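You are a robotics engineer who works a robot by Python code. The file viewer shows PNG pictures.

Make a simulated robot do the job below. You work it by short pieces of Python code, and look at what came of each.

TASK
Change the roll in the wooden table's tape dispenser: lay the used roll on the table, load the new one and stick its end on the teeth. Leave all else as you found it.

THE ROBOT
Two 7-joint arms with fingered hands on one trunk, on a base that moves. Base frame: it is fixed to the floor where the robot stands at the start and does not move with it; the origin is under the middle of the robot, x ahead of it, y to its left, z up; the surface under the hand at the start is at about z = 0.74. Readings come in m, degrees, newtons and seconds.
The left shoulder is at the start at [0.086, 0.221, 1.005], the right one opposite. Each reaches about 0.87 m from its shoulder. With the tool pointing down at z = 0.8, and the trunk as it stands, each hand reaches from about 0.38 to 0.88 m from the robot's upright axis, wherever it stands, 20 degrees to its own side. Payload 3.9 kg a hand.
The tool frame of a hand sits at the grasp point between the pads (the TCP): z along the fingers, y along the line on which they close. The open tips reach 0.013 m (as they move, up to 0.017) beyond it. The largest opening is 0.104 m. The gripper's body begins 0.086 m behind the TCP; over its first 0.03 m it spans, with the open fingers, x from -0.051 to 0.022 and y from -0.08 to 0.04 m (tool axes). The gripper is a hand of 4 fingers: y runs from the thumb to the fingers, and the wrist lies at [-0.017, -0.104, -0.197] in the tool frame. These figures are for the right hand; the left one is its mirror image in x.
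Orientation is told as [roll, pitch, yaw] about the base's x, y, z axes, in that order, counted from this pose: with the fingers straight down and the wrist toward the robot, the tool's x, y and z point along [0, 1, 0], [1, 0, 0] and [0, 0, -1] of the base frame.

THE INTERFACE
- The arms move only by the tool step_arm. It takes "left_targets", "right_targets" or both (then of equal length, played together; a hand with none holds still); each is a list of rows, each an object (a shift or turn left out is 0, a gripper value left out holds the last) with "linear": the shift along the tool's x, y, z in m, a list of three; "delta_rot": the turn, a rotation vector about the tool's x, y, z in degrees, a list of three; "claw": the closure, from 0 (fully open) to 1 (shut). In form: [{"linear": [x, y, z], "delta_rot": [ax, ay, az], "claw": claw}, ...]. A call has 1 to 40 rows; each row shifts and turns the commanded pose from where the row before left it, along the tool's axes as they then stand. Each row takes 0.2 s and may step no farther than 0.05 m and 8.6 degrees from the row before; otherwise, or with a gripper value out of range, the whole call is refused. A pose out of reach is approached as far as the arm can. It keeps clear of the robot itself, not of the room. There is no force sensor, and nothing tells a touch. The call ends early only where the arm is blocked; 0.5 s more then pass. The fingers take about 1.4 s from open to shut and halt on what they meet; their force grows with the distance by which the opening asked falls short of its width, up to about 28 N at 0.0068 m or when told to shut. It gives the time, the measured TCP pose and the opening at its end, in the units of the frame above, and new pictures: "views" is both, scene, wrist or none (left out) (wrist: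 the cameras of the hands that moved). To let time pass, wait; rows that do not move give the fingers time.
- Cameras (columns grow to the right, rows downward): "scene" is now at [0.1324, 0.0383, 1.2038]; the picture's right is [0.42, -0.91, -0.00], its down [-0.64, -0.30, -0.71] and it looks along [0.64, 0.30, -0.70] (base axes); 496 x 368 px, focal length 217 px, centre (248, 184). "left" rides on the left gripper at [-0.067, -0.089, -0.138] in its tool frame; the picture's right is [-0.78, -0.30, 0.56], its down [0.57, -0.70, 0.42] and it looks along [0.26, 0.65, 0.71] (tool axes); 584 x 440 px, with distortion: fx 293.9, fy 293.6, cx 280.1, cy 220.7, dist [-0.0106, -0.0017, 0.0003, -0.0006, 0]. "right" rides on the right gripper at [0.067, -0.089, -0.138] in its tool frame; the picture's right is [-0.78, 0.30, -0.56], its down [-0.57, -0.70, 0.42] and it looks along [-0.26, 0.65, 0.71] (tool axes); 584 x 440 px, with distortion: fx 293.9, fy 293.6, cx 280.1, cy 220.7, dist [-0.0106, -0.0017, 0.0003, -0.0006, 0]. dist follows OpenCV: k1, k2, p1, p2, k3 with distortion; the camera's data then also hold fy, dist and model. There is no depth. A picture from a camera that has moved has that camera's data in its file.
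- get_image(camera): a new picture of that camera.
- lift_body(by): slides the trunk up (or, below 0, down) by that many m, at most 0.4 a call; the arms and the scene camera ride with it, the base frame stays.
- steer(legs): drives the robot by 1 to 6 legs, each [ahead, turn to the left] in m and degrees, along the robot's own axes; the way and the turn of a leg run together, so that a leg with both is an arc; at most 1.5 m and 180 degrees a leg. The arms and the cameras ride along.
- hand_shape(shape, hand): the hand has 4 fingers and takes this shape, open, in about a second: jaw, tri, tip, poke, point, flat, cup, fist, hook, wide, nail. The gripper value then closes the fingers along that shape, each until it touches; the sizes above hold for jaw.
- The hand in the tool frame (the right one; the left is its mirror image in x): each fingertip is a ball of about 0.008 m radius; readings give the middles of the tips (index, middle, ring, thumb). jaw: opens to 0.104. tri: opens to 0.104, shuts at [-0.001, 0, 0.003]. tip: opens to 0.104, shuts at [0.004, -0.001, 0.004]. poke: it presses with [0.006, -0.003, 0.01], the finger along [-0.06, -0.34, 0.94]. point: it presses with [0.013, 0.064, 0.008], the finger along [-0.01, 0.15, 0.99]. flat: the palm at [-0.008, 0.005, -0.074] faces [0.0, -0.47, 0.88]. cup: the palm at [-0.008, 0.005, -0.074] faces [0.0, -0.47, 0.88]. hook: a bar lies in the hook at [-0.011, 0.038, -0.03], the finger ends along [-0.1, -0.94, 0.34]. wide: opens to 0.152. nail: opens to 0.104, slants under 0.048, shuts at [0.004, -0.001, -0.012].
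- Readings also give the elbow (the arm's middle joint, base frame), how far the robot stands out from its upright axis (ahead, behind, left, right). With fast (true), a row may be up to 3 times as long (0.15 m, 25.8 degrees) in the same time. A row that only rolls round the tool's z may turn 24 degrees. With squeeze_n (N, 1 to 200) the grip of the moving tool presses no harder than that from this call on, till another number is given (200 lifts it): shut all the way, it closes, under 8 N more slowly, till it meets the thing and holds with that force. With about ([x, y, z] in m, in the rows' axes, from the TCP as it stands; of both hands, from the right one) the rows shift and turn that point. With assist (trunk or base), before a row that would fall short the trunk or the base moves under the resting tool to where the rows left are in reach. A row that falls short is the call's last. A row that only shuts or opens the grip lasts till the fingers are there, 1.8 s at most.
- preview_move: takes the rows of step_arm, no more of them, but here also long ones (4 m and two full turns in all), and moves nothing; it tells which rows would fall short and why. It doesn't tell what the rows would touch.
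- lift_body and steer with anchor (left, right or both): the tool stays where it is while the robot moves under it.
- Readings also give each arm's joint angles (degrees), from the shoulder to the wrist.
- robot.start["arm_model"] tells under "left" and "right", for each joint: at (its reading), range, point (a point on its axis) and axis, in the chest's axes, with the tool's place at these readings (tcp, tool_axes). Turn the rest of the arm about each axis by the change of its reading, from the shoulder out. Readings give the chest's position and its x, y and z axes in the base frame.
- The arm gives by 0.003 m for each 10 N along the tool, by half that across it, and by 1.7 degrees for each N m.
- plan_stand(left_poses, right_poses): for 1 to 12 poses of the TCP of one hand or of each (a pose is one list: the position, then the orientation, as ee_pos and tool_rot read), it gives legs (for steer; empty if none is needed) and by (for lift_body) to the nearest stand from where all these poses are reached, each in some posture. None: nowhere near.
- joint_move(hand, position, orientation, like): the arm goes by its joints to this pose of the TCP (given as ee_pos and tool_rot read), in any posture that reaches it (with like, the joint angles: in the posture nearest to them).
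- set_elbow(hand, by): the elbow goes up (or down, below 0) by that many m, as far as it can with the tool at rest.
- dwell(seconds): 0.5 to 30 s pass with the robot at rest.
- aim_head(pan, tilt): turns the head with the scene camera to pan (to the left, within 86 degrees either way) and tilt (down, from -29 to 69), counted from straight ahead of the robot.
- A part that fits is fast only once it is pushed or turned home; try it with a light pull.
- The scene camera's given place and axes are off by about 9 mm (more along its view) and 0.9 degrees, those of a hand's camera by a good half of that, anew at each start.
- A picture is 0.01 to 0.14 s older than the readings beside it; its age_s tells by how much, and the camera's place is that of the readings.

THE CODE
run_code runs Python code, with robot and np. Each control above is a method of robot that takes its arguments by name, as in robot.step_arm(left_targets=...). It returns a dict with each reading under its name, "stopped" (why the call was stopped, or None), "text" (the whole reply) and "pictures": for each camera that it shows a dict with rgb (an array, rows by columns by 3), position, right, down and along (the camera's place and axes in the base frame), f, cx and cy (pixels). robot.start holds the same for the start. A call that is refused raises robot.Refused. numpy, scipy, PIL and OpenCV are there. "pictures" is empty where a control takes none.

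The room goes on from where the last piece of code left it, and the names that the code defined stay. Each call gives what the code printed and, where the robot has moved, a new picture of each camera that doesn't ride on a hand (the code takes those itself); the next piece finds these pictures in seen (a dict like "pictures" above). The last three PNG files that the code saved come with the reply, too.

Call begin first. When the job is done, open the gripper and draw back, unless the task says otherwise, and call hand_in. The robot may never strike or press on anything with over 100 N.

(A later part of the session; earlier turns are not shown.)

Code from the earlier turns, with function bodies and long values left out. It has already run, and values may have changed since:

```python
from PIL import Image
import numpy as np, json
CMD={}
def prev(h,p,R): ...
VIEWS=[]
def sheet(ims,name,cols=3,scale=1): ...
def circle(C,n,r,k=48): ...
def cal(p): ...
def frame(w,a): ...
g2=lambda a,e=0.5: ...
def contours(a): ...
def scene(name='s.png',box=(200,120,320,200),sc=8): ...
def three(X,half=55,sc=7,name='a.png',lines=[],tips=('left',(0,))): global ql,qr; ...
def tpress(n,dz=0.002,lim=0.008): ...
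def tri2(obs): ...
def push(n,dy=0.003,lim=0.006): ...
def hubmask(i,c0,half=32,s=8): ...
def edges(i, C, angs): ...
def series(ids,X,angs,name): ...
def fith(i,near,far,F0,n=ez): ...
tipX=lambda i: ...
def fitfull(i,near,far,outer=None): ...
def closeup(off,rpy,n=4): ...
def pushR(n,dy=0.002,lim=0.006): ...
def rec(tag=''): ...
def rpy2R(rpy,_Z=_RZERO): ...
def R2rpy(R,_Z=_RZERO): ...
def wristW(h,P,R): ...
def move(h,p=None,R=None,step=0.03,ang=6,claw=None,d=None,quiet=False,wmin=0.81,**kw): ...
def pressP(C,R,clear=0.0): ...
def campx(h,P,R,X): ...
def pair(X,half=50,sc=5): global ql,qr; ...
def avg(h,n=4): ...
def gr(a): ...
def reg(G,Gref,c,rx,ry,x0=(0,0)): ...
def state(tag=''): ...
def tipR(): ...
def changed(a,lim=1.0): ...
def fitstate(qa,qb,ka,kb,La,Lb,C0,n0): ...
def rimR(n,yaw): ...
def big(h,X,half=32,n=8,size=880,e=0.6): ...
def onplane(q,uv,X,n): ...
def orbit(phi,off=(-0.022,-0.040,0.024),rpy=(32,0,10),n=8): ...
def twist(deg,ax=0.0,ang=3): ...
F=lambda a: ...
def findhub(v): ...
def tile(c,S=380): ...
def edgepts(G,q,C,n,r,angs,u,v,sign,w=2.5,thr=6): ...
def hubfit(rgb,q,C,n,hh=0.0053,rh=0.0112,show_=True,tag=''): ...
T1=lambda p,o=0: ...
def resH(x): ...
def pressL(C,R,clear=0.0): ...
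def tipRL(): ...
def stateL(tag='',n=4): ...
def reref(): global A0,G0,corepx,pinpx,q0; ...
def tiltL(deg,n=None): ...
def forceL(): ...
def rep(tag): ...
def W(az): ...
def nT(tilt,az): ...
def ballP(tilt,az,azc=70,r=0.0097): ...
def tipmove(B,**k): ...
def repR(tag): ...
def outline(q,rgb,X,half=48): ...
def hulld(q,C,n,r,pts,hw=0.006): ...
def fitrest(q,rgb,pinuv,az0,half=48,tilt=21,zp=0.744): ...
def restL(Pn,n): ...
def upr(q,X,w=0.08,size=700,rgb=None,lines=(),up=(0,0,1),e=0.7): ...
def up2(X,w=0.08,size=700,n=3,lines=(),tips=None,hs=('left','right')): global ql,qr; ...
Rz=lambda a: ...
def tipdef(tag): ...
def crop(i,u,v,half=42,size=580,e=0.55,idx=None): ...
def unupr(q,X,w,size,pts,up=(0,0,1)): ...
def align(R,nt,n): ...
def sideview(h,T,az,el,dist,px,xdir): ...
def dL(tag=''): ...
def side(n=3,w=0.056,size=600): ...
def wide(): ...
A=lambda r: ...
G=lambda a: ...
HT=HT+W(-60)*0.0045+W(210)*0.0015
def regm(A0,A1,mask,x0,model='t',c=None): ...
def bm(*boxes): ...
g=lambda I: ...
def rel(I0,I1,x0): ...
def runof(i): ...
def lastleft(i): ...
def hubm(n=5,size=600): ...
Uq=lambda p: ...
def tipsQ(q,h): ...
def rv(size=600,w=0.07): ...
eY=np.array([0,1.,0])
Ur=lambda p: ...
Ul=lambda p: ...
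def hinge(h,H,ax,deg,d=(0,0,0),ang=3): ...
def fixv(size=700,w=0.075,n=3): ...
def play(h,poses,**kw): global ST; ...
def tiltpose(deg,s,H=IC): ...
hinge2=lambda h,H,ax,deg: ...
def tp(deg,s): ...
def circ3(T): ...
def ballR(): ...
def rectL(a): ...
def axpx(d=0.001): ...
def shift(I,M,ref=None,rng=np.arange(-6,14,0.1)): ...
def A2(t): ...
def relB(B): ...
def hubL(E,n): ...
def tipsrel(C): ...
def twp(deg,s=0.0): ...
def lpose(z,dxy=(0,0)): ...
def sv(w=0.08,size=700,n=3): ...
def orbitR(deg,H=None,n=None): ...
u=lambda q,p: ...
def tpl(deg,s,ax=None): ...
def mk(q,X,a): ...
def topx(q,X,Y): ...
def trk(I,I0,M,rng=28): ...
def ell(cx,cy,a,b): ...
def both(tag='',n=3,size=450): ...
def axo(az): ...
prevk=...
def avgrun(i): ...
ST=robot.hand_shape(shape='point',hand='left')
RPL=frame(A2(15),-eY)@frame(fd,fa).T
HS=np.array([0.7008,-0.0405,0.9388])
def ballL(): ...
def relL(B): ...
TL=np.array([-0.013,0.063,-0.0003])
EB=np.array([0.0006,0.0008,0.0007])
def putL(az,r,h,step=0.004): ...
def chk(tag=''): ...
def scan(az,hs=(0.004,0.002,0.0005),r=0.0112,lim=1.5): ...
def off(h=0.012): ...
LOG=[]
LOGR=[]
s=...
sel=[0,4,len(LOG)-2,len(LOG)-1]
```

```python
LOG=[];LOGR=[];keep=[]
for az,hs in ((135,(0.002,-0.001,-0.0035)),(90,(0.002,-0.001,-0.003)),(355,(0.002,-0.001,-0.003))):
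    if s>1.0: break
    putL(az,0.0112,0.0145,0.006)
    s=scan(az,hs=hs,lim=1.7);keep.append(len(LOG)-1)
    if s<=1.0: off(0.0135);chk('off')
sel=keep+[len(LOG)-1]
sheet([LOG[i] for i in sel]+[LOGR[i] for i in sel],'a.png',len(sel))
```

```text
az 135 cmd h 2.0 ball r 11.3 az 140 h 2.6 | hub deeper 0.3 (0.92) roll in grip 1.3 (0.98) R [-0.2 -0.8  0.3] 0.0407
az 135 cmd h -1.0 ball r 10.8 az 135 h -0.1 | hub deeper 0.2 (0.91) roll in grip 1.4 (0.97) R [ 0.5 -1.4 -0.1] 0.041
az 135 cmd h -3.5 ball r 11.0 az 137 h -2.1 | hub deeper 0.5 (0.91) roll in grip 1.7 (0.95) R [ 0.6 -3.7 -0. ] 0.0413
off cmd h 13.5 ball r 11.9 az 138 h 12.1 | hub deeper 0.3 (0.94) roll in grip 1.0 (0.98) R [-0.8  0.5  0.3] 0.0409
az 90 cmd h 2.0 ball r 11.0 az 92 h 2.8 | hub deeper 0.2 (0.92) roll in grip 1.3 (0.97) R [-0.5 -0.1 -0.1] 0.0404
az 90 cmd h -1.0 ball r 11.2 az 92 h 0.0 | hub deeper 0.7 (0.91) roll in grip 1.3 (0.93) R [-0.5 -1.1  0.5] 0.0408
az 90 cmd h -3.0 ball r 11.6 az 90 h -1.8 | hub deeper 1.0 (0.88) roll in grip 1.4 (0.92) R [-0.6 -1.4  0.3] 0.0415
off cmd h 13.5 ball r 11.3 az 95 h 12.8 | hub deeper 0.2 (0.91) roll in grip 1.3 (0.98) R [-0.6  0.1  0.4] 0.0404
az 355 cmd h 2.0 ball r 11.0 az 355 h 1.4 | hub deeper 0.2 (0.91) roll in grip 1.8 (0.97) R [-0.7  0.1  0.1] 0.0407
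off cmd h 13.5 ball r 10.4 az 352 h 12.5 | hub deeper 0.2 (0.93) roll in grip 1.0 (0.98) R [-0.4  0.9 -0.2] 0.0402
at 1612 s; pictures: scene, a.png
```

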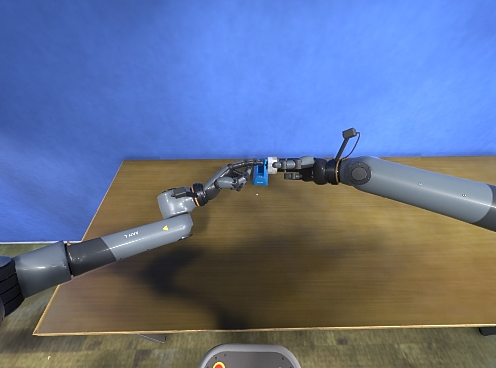

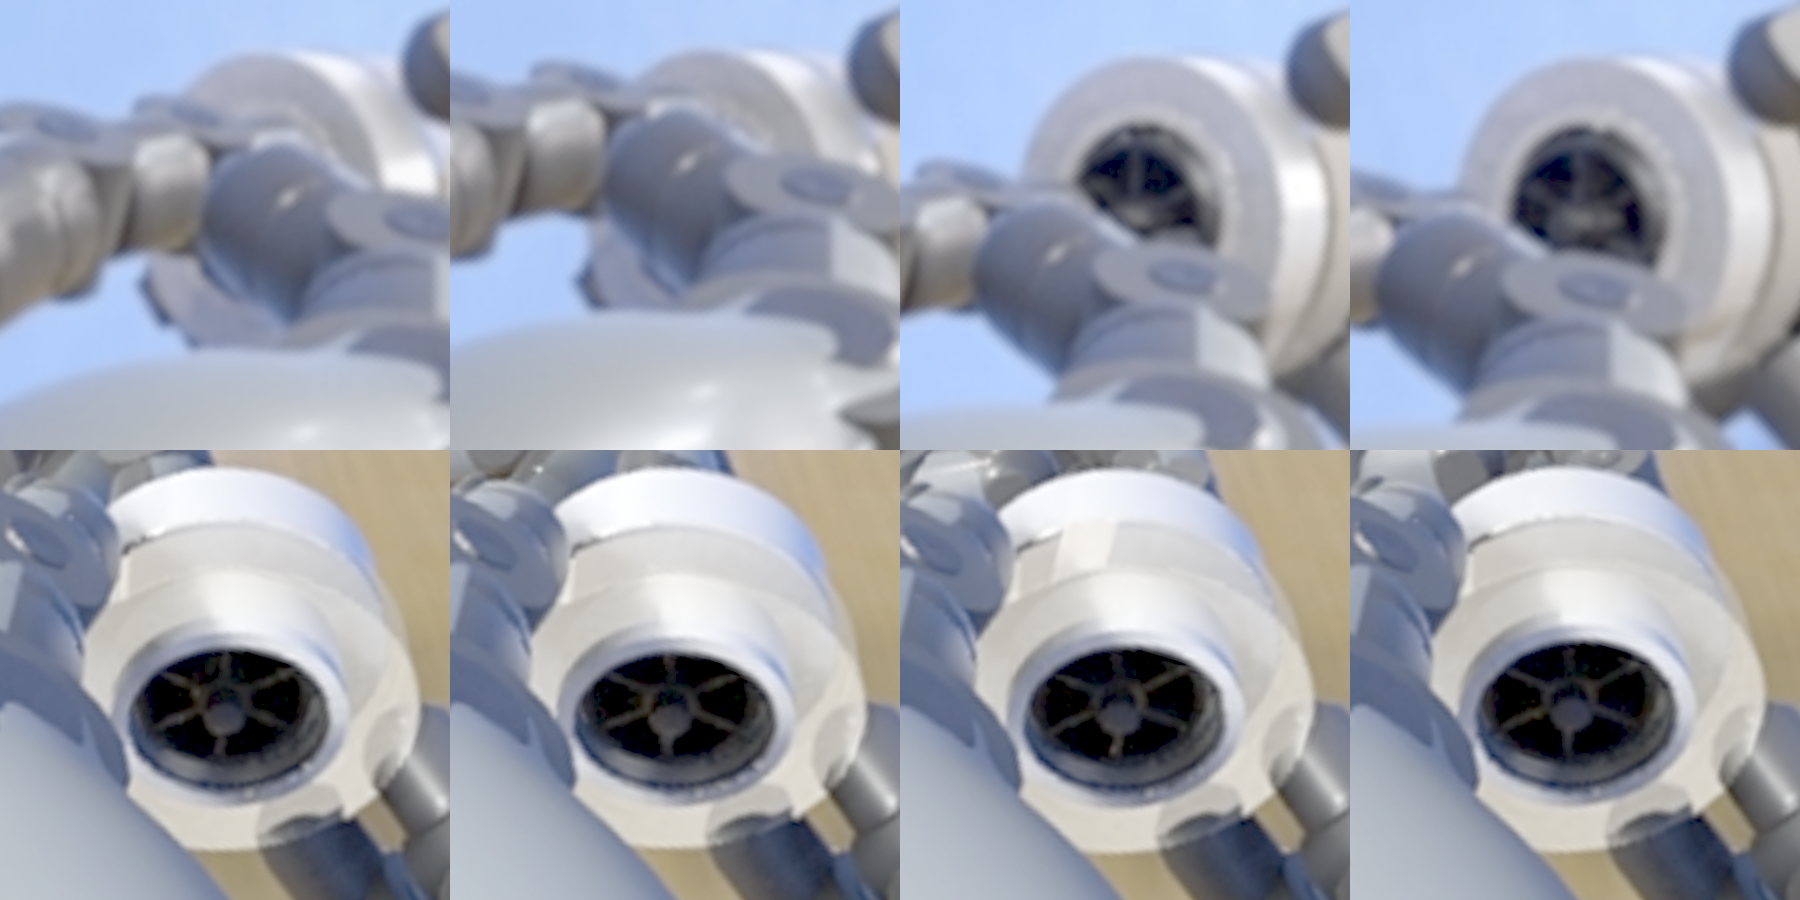

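```python
def findX(q,a,X0,w=0.07):
    return X0
ims=[]
lst=[(687,(0.70,-0.013,0.944)),(703,(0.70,-0.013,0.944)),(1143,HT-[0,0,0.004]),(1572,(0.70,-0.015,0.942)),(1578,(0.70,-0.015,0.942))]
for i in range(1578,1900):
    v=VIEWS[i]
    if v['hand']=='right' and v.get('cmd') is not None:
        k=tuple(np.round(v['cmd'][0],3))
        if k!=prevk: print(i,np.round(v['cmd'][0],4),np.round(R2rpy(v['cmd'][1])),np.round(v['position'],3));prevk=k
        if i>1700: break
for i,X in lst:
    a,q=avgrun(i);ims.append(upr(q,np.array(X),0.16 if i<1000 else 0.07,600,a,e=0.45))
sheet(ims,'a.png',3)
```

```text
1578 [ 0.7    -0.109   0.9414] [90. 45.  0.] [ 0.684 -0.247  1.051]
1590 [ 0.6973 -0.1029  0.9385] [90. 15.  0.] [ 0.628 -0.241  1.026]
1598 [ 0.6967 -0.0829  0.9465] [90. 15.  0.] [ 0.629 -0.221  1.033]
1605 [ 0.6962 -0.0791  0.9453] [90. 15.  0.] [ 0.628 -0.217  1.032]
1609 [ 0.6962 -0.0763  0.9453] [90. 15.  0.] [ 0.628 -0.214  1.033]
1620 [ 0.6958 -0.0813  0.9454] [89. 15. -2.] [ 0.624 -0.215  1.034]
1627 [ 0.6958 -0.1013  0.9454] [89. 15. -2.] [ 0.622 -0.234  1.036]
1644 [ 0.6495 -0.1405  0.9435] [97. 13. 29.] [ 0.654 -0.303  1.012]
1654 [ 0.65   -0.1112  0.9398] [97. 13. 29.] [ 0.656 -0.274  1.008]
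1656 [ 0.6492 -0.1114  0.94  ] [97. 13. 29.] [ 0.654 -0.276  1.009]
1671 [ 0.6492 -0.1094  0.94  ] [97. 13. 29.] [ 0.654 -0.272  1.008]
1675 [ 0.6492 -0.1074  0.94  ] [97. 13. 29.] [ 0.654 -0.27   1.009]
1679 [ 0.6492 -0.1054  0.94  ] [97. 13. 29.] [ 0.654 -0.269  1.008]
1683 [ 0.6492 -0.1034  0.94  ] [97. 13. 29.] [ 0.654 -0.268  1.008]
1687 [ 0.6492 -0.1019  0.94  ] [97. 13. 29.] [ 0.655 -0.267  1.007]
1691 [ 0.6492 -0.1004  0.94  ] [97. 13. 29.] [ 0.652 -0.264  1.007]
1695 [ 0.6492 -0.1054  0.94  ] [97. 13. 29.] [ 0.653 -0.269  1.008]
1699 [ 0.6514 -0.1054  0.9394] [97. 13. 29.] [ 0.655 -0.269  1.008]
1703 [ 0.6514 -0.1039  0.9394] [97. 13. 29.] [ 0.656 -0.267  1.007]
at 1612 s; pictures: a.png
```

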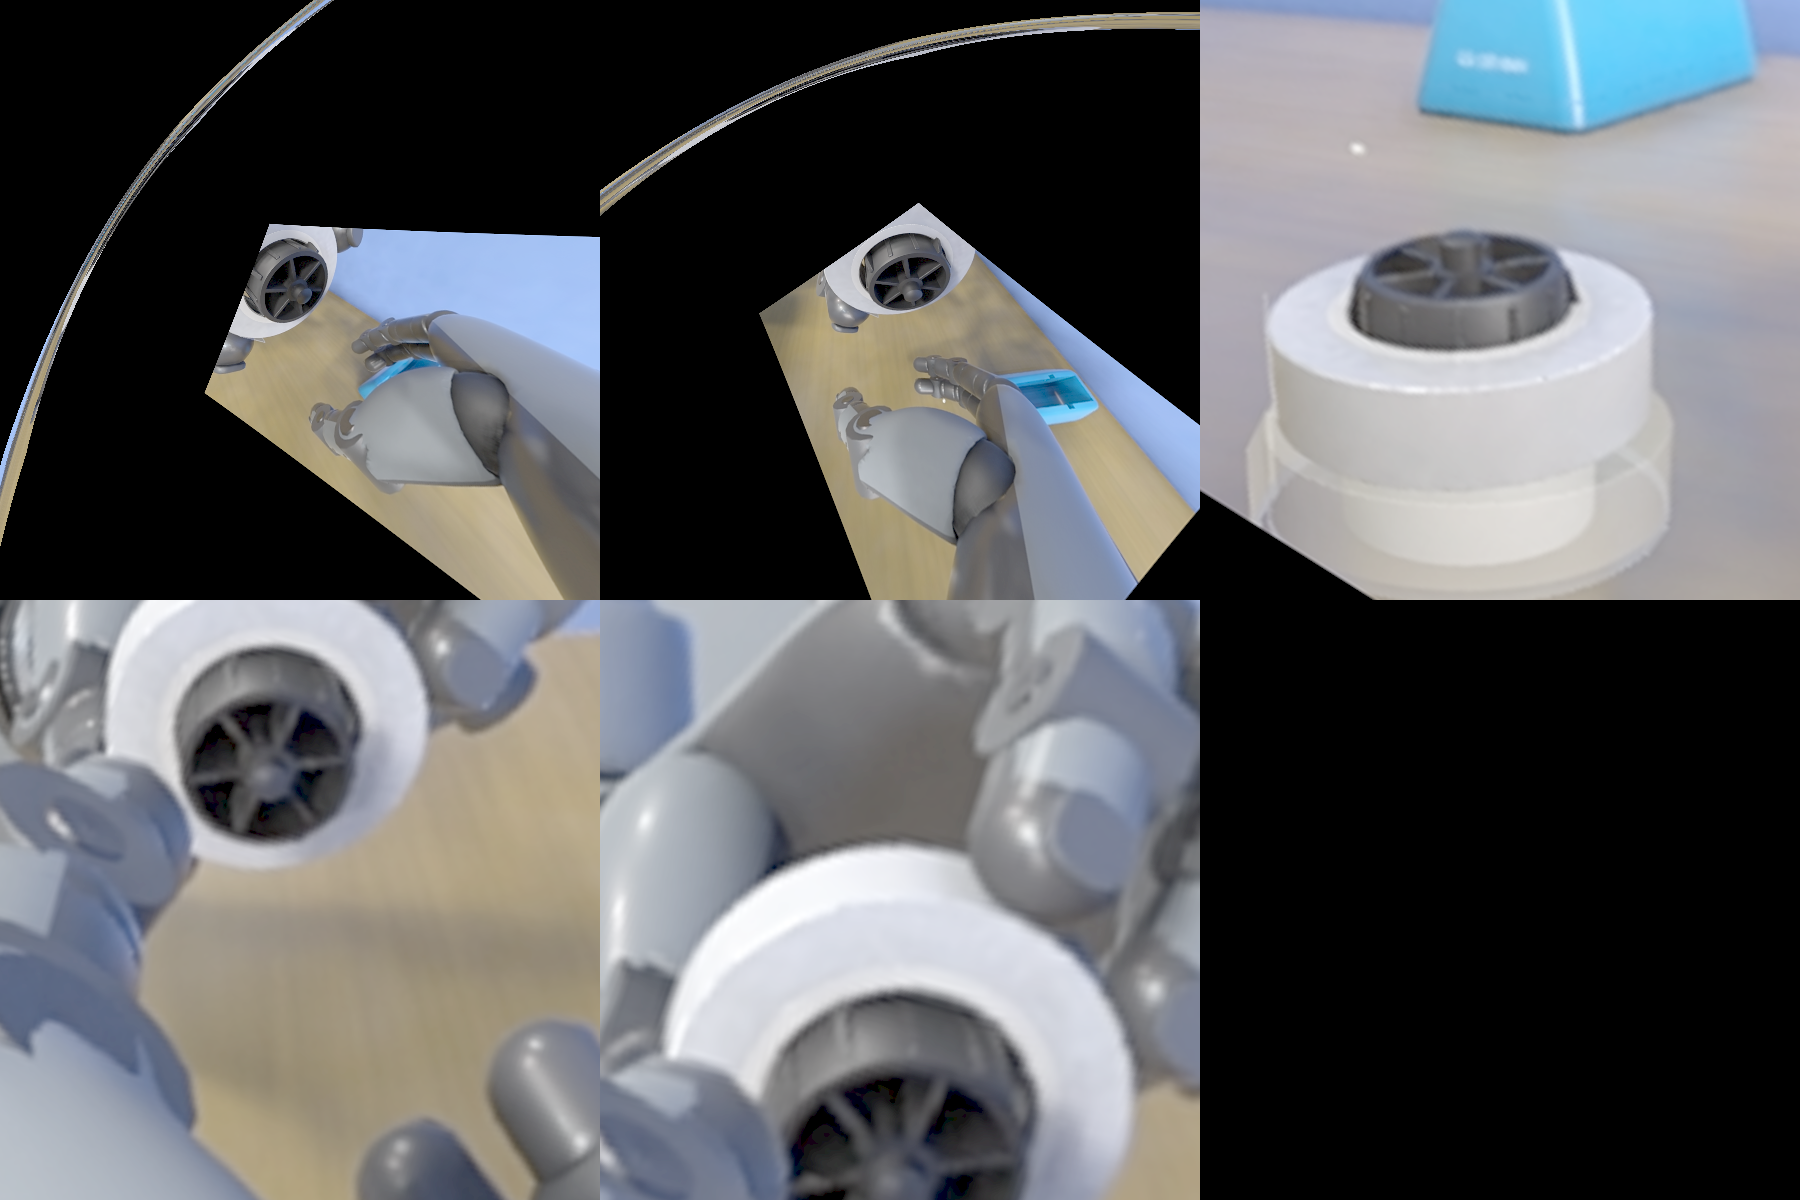

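```python
ims=[]
for i in (683,687,695,703,711):
    a,q=avgrun(i);ims.append(np.array(Image.fromarray(g2(a[0:230,0:230].clip(0,255),0.5)).resize((600,600),Image.BICUBIC)))
sheet(ims,'a.png',3)
ims=[]
for i,X in ((1578,(0.699,-0.045,0.942)),(1590,(0.6975,-0.068,0.944)),(1598,(0.6975,-0.068,0.944))):
    a,q=avgrun(i);ims.append(upr(q,np.array(X),0.06,600,a,e=0.45))
sheet(ims,'b.png',3)
```

```text
at 1612 s; pictures: a.png, b.png
```

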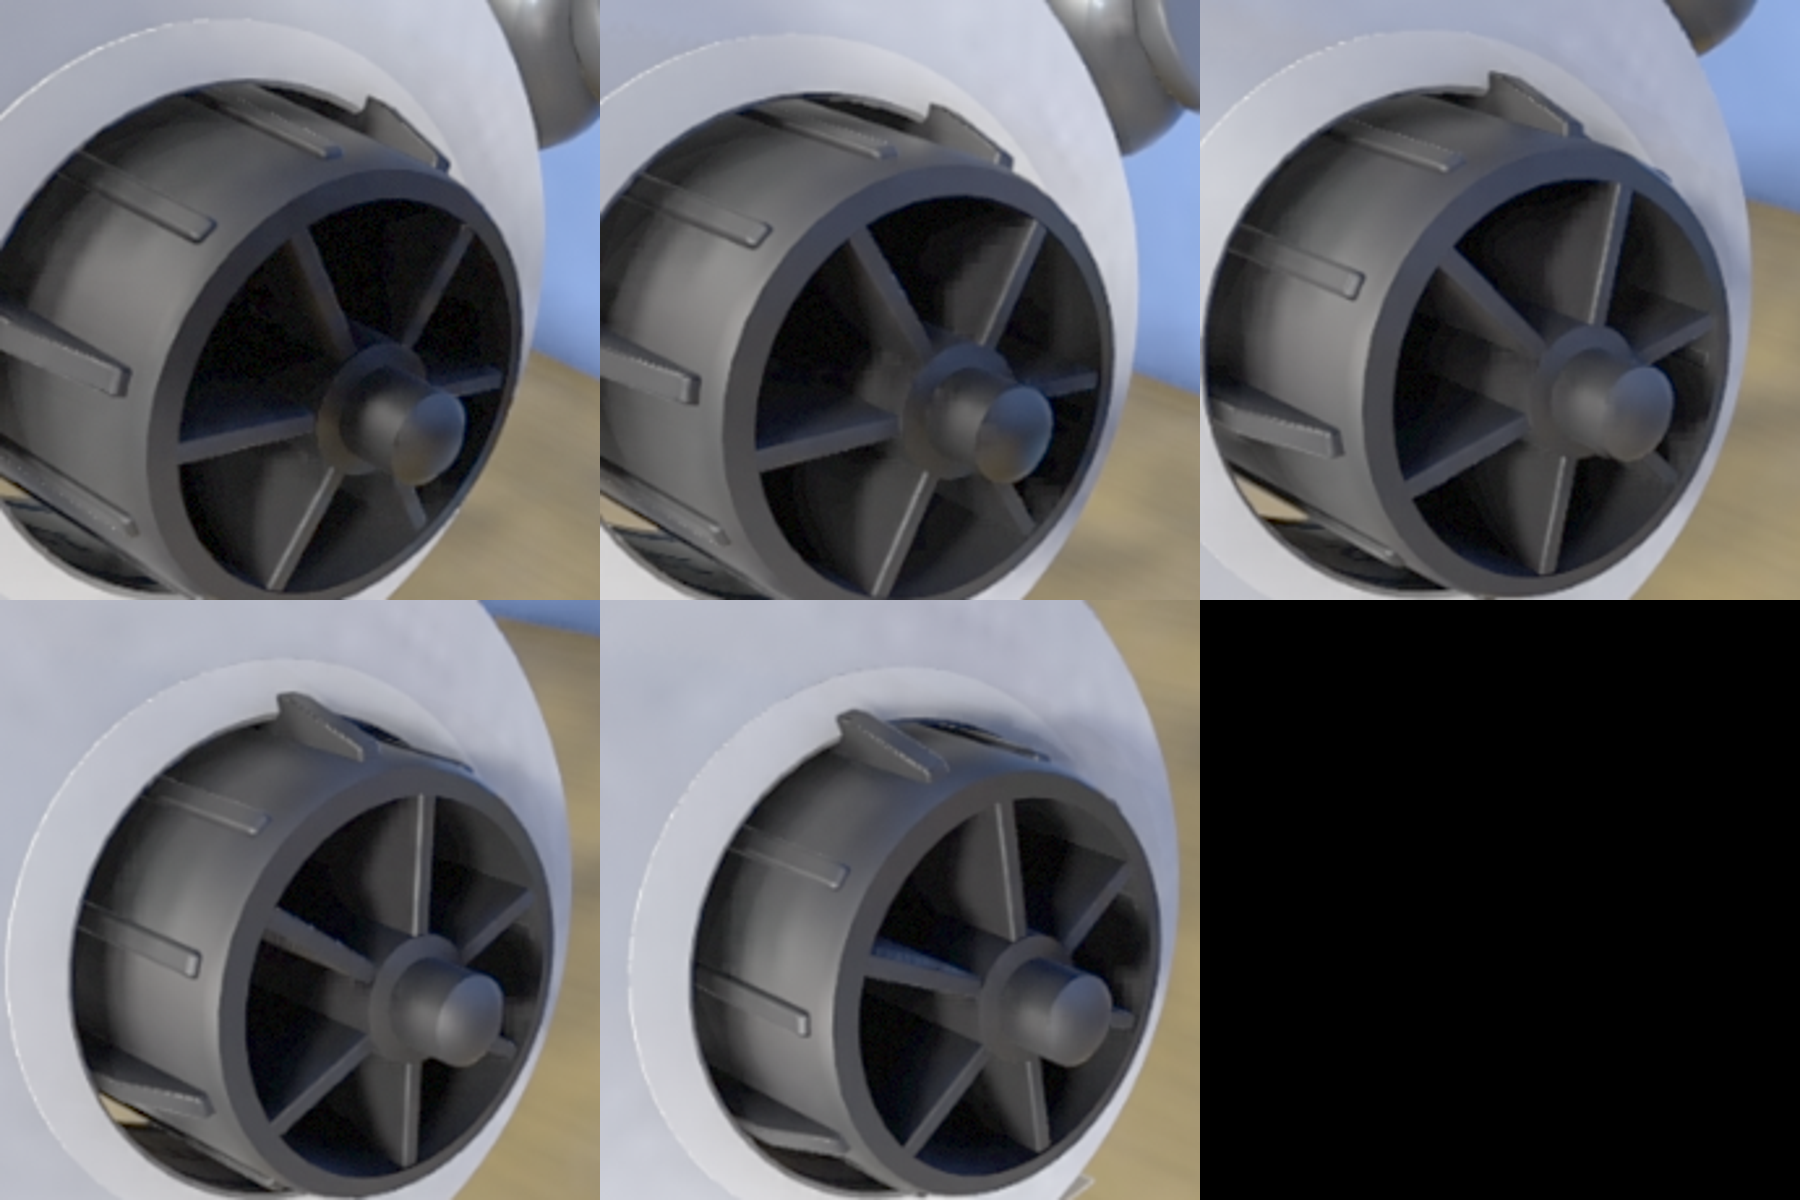

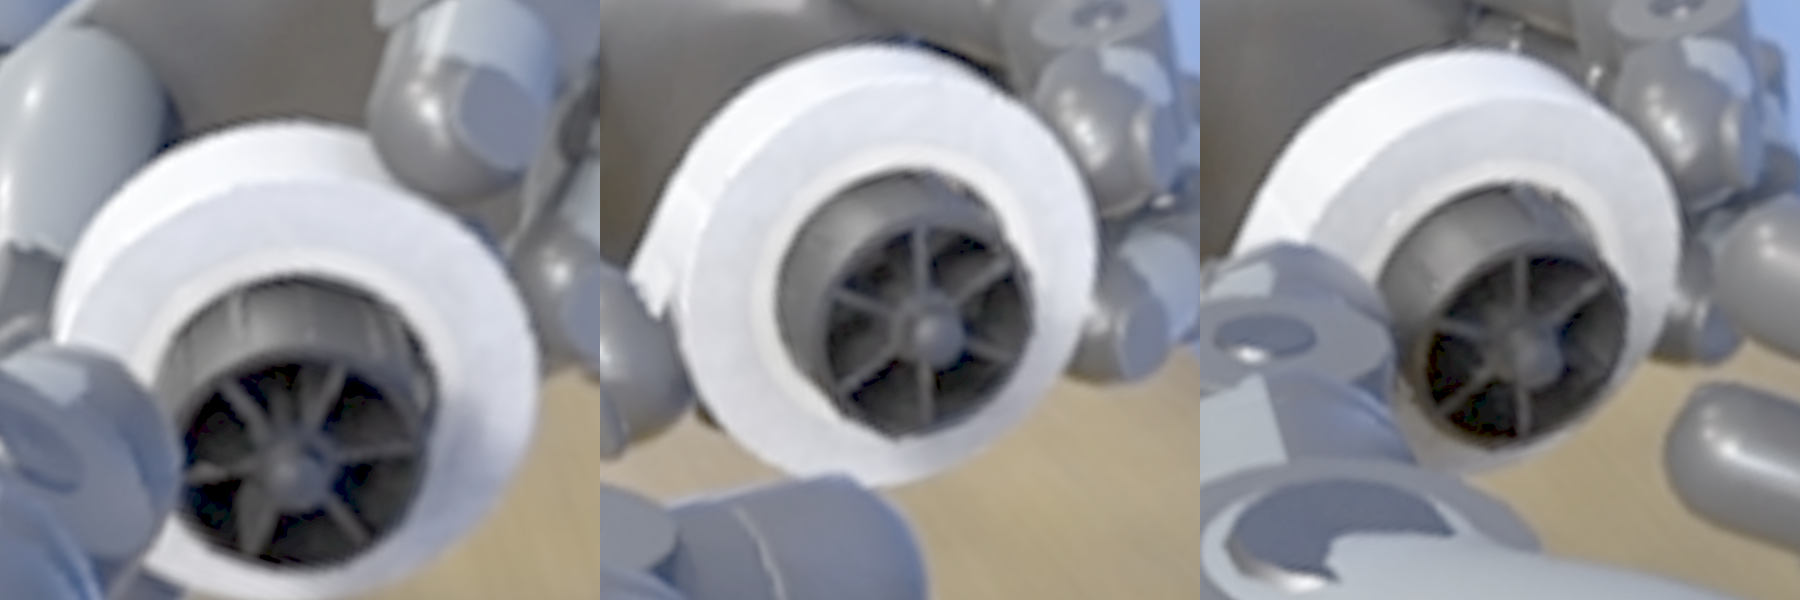

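```python
LOG=[];LOGR=[]
def slant(az,daz,steps,r0=0.0115,h0=0.0055,ang=35,lim=2.3):
    B0=HS+A2(az)*r0+eY*h0;dv=A2(daz)*np.sin(np.radians(ang))-eY*np.cos(np.radians(ang))
    move('left',B0+eY*0.009-RPL@TL-EB,RPL,step=0.006,quiet=True);move('left',B0-eY*0.001-RPL@TL-EB,RPL,step=0.005,quiet=True)
    for t in steps:
        move('left',B0-eY*0.001+dv*t-RPL@TL-EB,RPL,step=0.004,quiet=True);s,g_,lag=chk('slant %d t %.0f'%(az,t*1000))
        if abs(g_)>lim: break
    return s
putL(300,0.0125,0.0145,0.006)
s=slant(240,60,(0.003,0.006,0.009,0.0115))
sheet(LOG[-4:]+LOGR[-4:],'a.png',min(4,len(LOG)))
```

```text
slant 240 t 3 cmd h 2.0 ball r 10.5 az 234 h 2.1 | hub deeper 0.2 (0.92) roll in grip 1.3 (0.97) R [-0.5  0.3  0.6] 0.0403
slant 240 t 6 cmd h -0.4 ball r 9.3 az 243 h 0.8 | hub deeper 0.2 (0.91) roll in grip 1.8 (0.98) R [ 0.1 -1.2 -0. ] 0.0409
slant 240 t 9 cmd h -2.9 ball r 8.1 az 243 h -1.0 | hub deeper 0.3 (0.91) roll in grip 1.8 (0.98) R [ 0.7 -3.   1.3] 0.041
slant 240 t 12 cmd h -4.9 ball r 7.0 az 241 h -0.4 | hub deeper 0.2 (0.92) roll in grip 2.4 (0.96) R [ 0.4 -1.9  1.2] 0.0414
at 1618 s; pictures: scene, a.png
```

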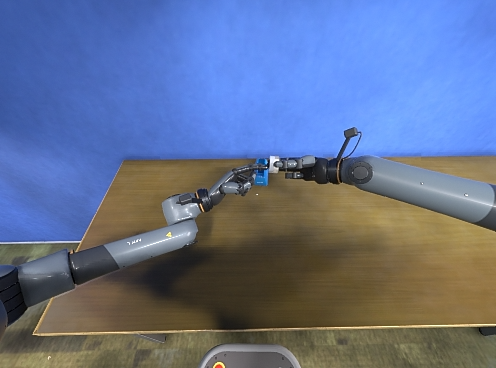

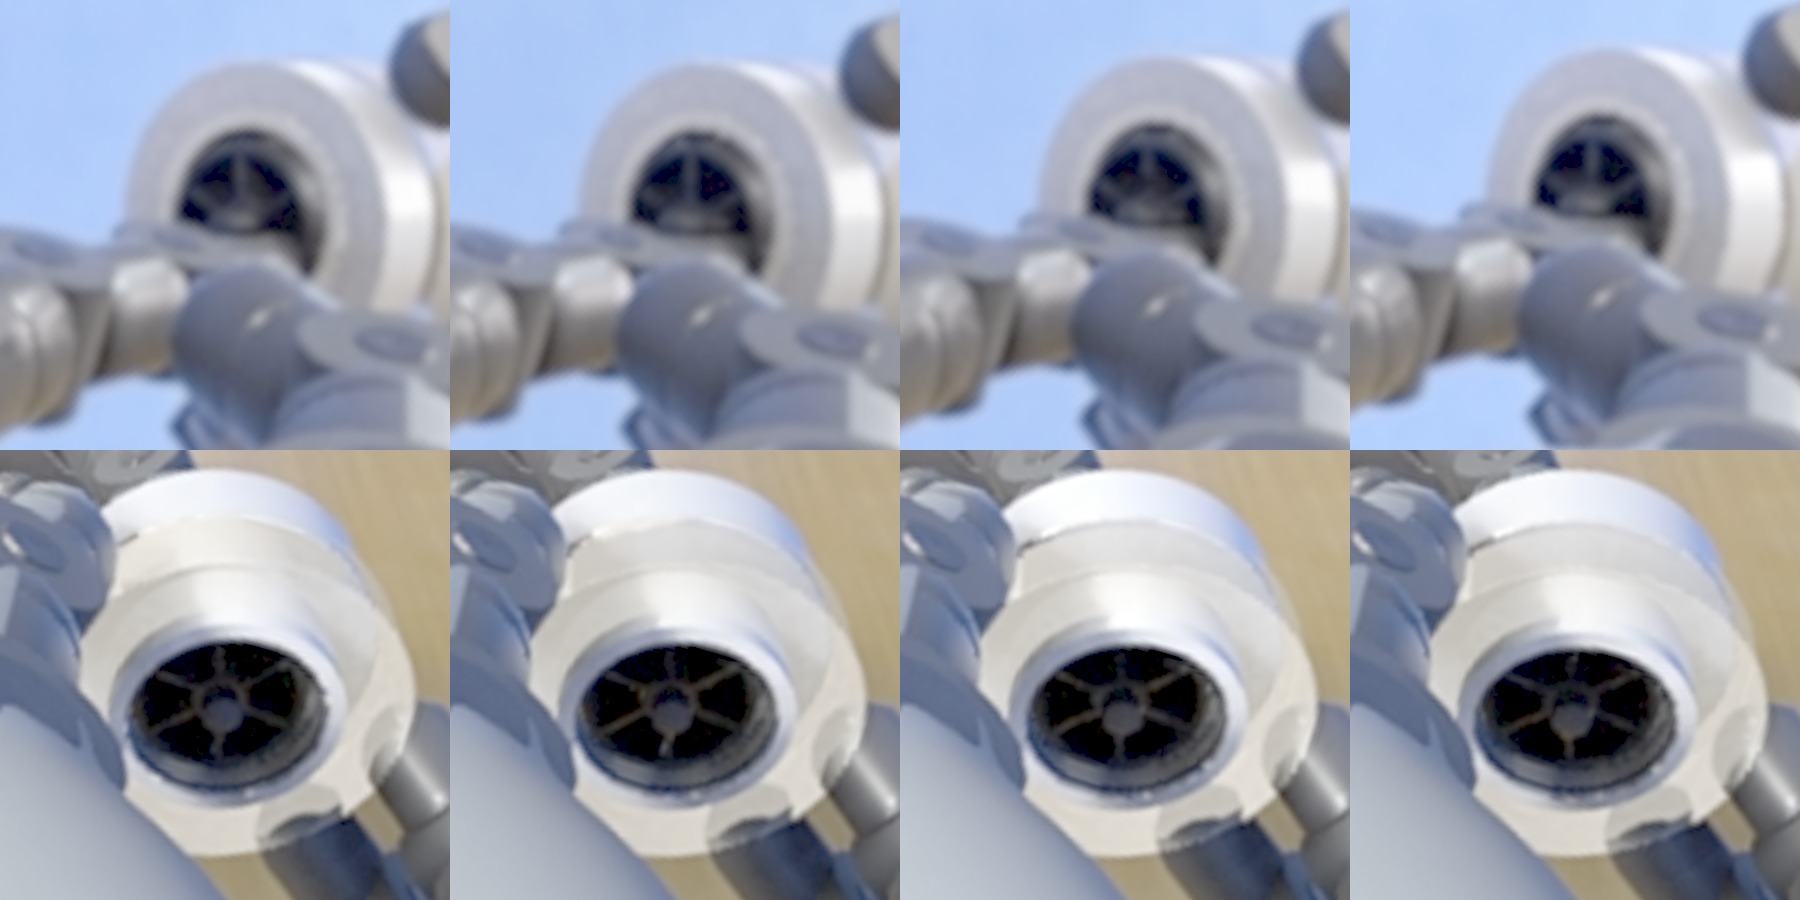

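```python
LOG=[];LOGR=[]
move('left',d=eY*0.008+A2(240)*0.005,step=0.005,quiet=True);off(0.03);chk('off')
print(ST['right_fingertips'],tipR())
sheet(LOG+LOGR,'a.png',2,1.5)
```

```text
off cmd h 30.0 ball r 10.6 az 234 h 28.7 | hub deeper 0.2 (0.90) roll in grip 1.8 (0.97) R [-0.3 -0.3  0.5] 0.041
[[0.0084, 0.0271, 0.0025], [-0.0111, 0.0265, 0.0042], [-0.0296, -0.0034, -0.0648], [-0.0012, -0.03, 0.0034]] (array([-0.5, -0.8]), np.float64(29.2))
at 1620 s; pictures: scene, a.png
```

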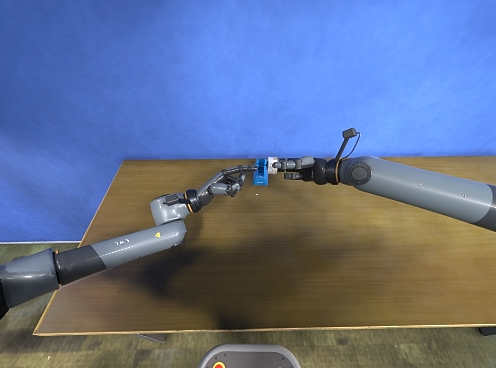

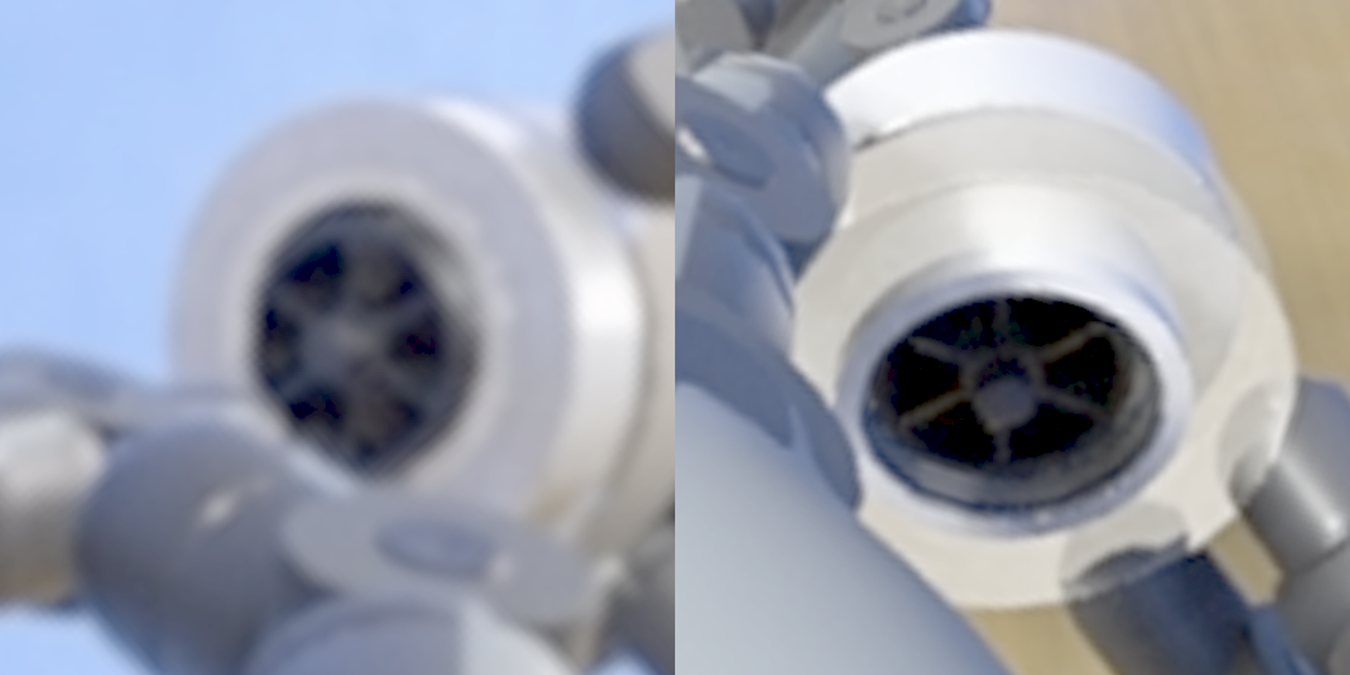

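```python
def runR(i0,i1):
    js=[j for j in range(i0,i1) if VIEWS[j]['hand']=='right'];return np.mean([VIEWS[j]['rgb'].astype(float) for j in js],0),cal(VIEWS[js[0]]),js
ims=[]
for i0,i1 in ((1143,1150),(1232,1240),(1291,1300),(1326,1339),(1344,1349),(1356,1361)):
    a,q,js=runR(i0,i1);print(js)
    im=upr(q,HT-[0,0,0.005],0.036,900,a,e=0.5);ims.append(im[200:700])
sheet(ims,'a.png',2)
```

```text
[1143, 1144, 1145, 1146, 1147, 1148, 1149]
[1232, 1233, 1234, 1235, 1236, 1237, 1238, 1239]
[1291, 1292, 1293, 1294, 1296, 1297, 1298, 1299]
[1327, 1328, 1329, 1330, 1331, 1332, 1333, 1334, 1335, 1336, 1337, 1338]
[1344, 1345, 1346, 1347, 1348]
[1356, 1357, 1358, 1359, 1360]
at 1620 s; pictures: a.png
```

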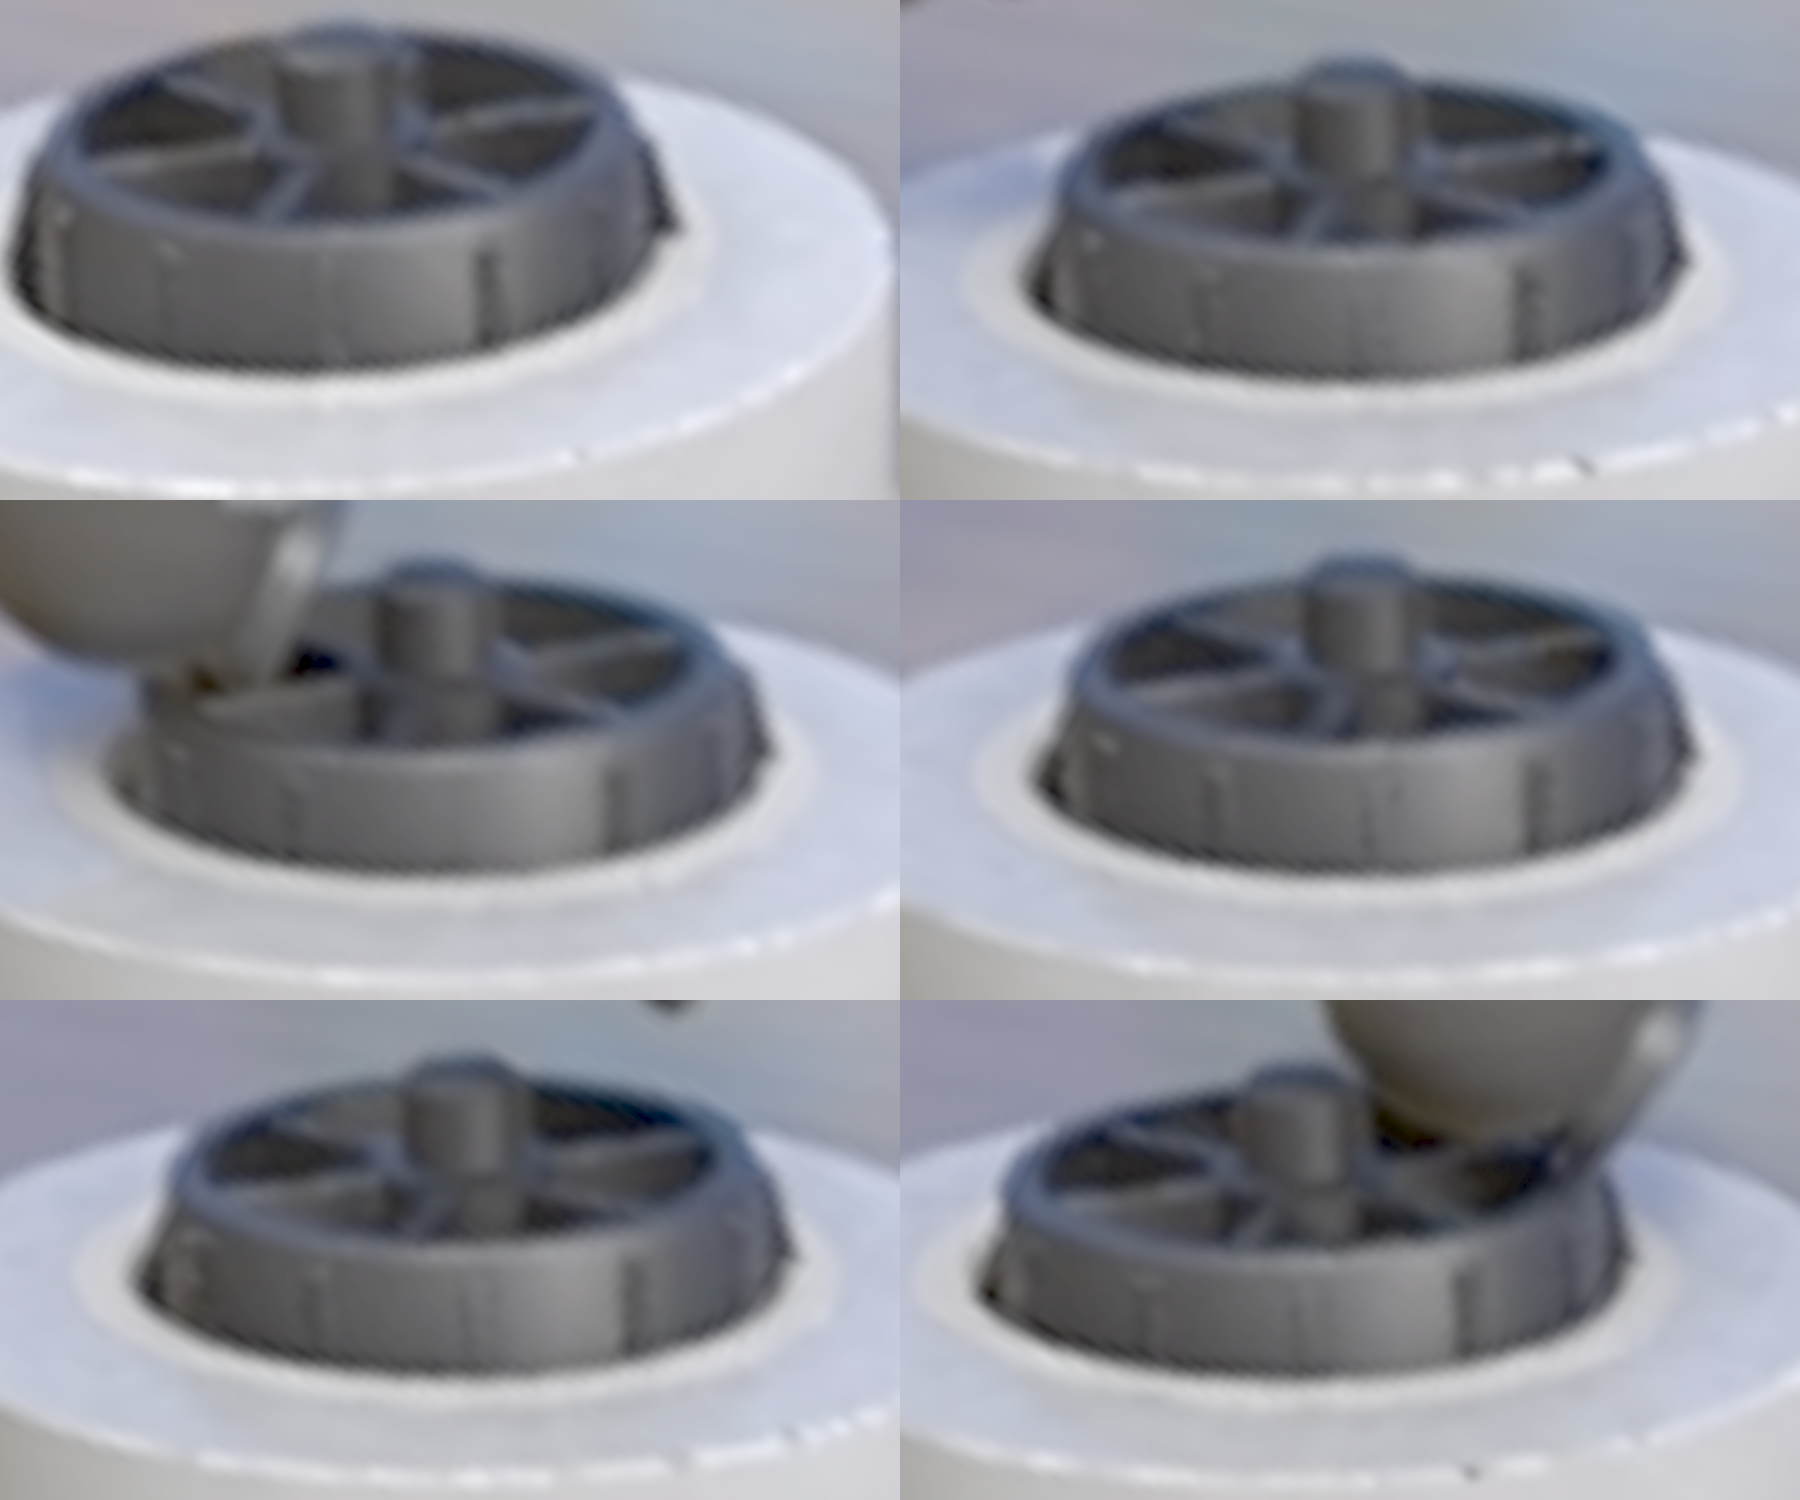

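```python
LOG=[];LOGR=[];keep=[]
HS=HS-eY*0.0015
putL(0,0.0105,0.016,0.008)
s=scan(0,hs=(0.002,-0.001,-0.0035),r=0.0102,lim=2.9);keep.append(len(LOG)-1)
if s<1.2:
    off(0.02);chk('off')
    putL(0,0.0,0.018,0.006)
    for h in (0.006,0.003,0.0005):
        putL(0,0.0,h);s,g_,lag=chk('pin')
        if abs(g_)>3.0: break
    keep.append(len(LOG)-1)
    if s<1.2: off(0.03);chk('off')
sel=keep+[len(LOG)-1]
sheet([LOG[i] for i in sel]+[LOGR[i] for i in sel],'a.png',len(sel))
```

```text
az 0 cmd h 2.0 ball r 10.0 az 359 h 2.2 | hub deeper 0.2 (0.88) roll in grip 2.1 (0.96) R [-0.4 -0.1 -0. ] 0.0407
az 0 cmd h -1.0 ball r 9.8 az 355 h -0.5 | hub deeper 0.8 (0.89) roll in grip 2.1 (0.95) R [-0.5 -0.8 -0.4] 0.0407
az 0 cmd h -3.5 ball r 10.7 az 358 h -1.8 | hub deeper 1.0 (0.90) roll in grip 1.9 (0.92) R [-0.  -1.3 -0.4] 0.0413
off cmd h 20.0 ball r 9.3 az 355 h 19.2 | hub deeper 0.2 (0.90) roll in grip 1.8 (0.98) R [-0.9  0.7 -0. ] 0.0406
pin cmd h 6.0 ball r 1.1 az 193 h 6.8 | hub deeper 0.2 (0.89) roll in grip 2.1 (0.97) R [-0.8 -0.1  0.7] 0.041
pin cmd h 3.0 ball r 1.2 az 233 h 4.0 | hub deeper 0.2 (0.89) roll in grip 2.4 (0.97) R [ 0.2 -1.   0.2] 0.0415
pin cmd h 0.5 ball r 0.7 az 269 h 2.5 | hub deeper 0.2 (0.87) roll in grip 2.4 (0.97) R [ 0.4 -1.7 -0.1] 0.0406
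off cmd h 30.0 ball r 0.8 az 183 h 29.0 | hub deeper 0.2 (0.90) roll in grip 1.5 (0.96) R [-0.8  0.6 -0.2] 0.0401
at 1631 s; pictures: scene, a.png
```

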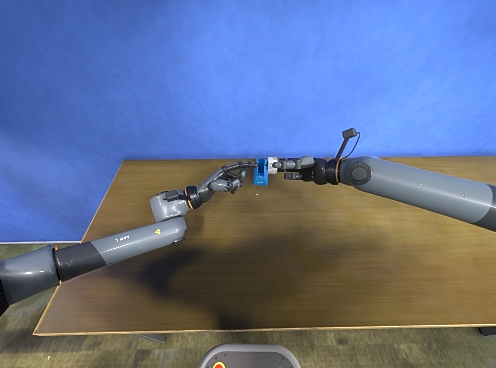

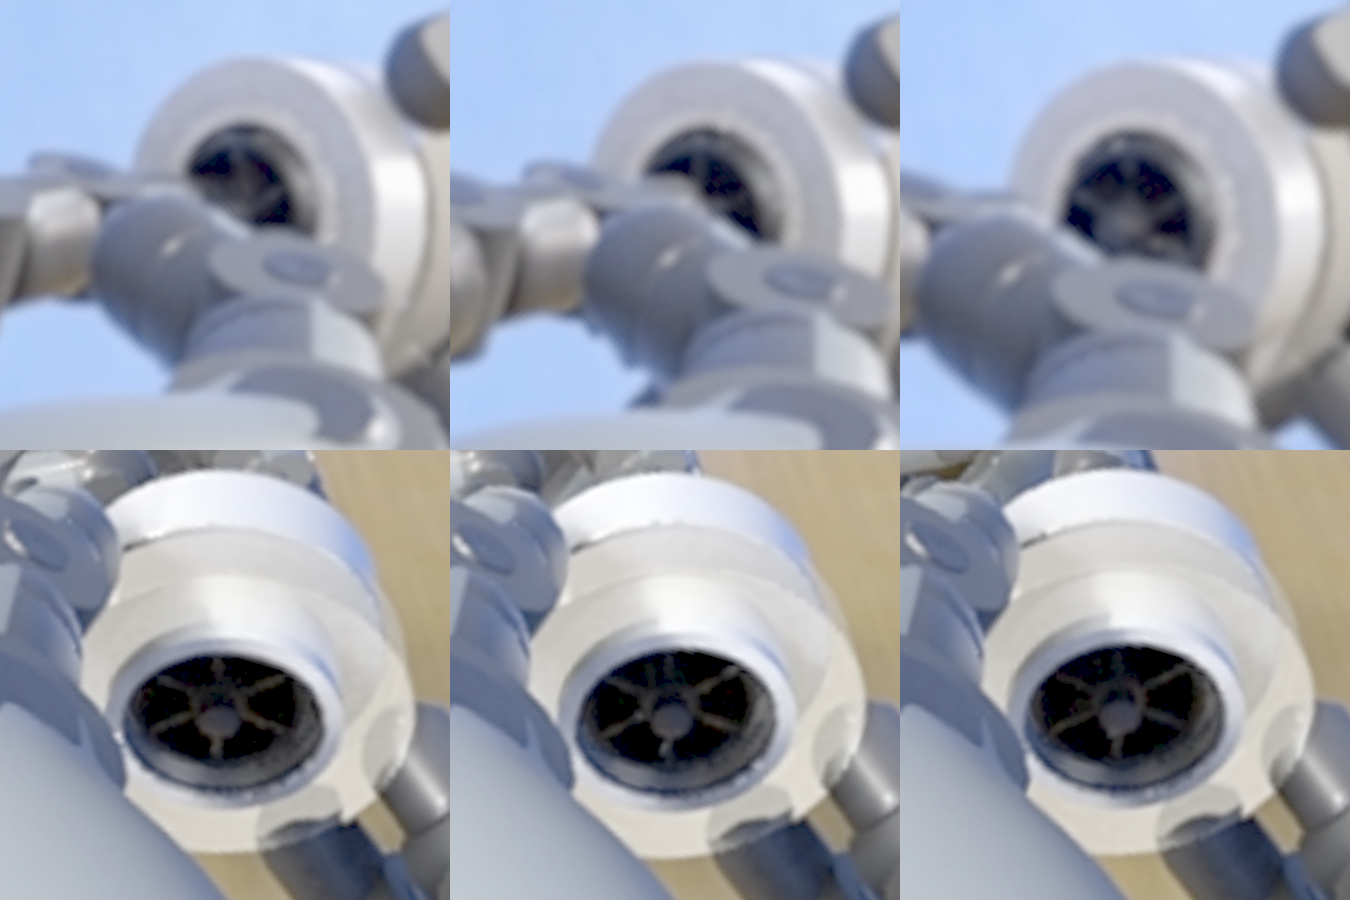

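```python
fa=np.array([0,np.sin(np.radians(29)),np.cos(np.radians(29))]);fd=np.array([0,fa[2],-fa[1]])
RPL=frame(A2(314),-eY)@frame(fd,fa).T;print(R2rpy(RPL))
Bt=HS+A2(314)*0.007+eY*0.035
print(wristW('left',Bt-RPL@TL,RPL),prev('left',Bt-RPL@TL,RPL)['text'][:200])
```

```text
[-116.6583   38.9873  -38.5884]
every row is in reach
left fingertips at the last pose, as now bent (base frame): [[0.705, -0.006, 0.934], [0.664, 0.077, 0.942], [0.651, 0.082, 0.929], [0.698, 0.032, 0.95]]
[0.6489 0.246  0.9494] every row is in reach
left fingertips at the last pose, as now bent (base frame): [[0.705, -0.006, 0.934], [0.664, 0.077, 0.942], [0.651, 0.082, 0.929], [0.698, 0.032, 0.95]]
at 1631 s; pictures: scene
```

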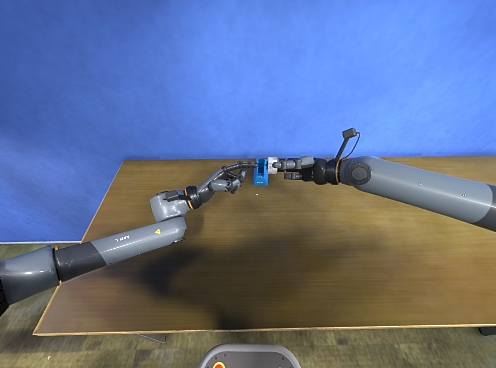

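```python
move('left',d=eY*0.03,quiet=True)
move('left',Bt+eY*0.03-RPL@TL,RPL,step=0.015,ang=5)
move('left',Bt+A2(314)*0.012-RPL@TL,RPL,step=0.015)
aC,qC=avg('left',6)
print('err',(qC['P']+qC['R']@TL-(CMD['left'][0]+RPL@TL))*1000)
sheet([upr(qC,HS,0.06,750,aC,[(circle(HS,eY,0.0114),'red')],e=0.45)],'a.png',1)
```

```text
left pos [0.6578 0.0556 0.965 ] rpy [-116.5   39.   -38.2] gap 0.0958 err mm [-0.1  2.3  0.5] deg 0.31 q [68.7, 68.8, -104.9, 99.6, 29.9, 48.4, 172.5] elbow [0.4082, 0.4428, 1.1426] chest z 1.1465 
left pos [0.6641 0.0246 0.9563] rpy [-116.7   38.8  -38.5] gap 0.0958 err mm [-2.2  1.3  0.5] deg 0.22 q [69.8, 62.9, -106.4, 96.9, 34.1, 46.7, 169.4] elbow [0.4277, 0.426, 1.1365] chest z 1.1511 
err [-1.0679  0.4849  0.5687]
at 1637 s; pictures: scene, a.png
```

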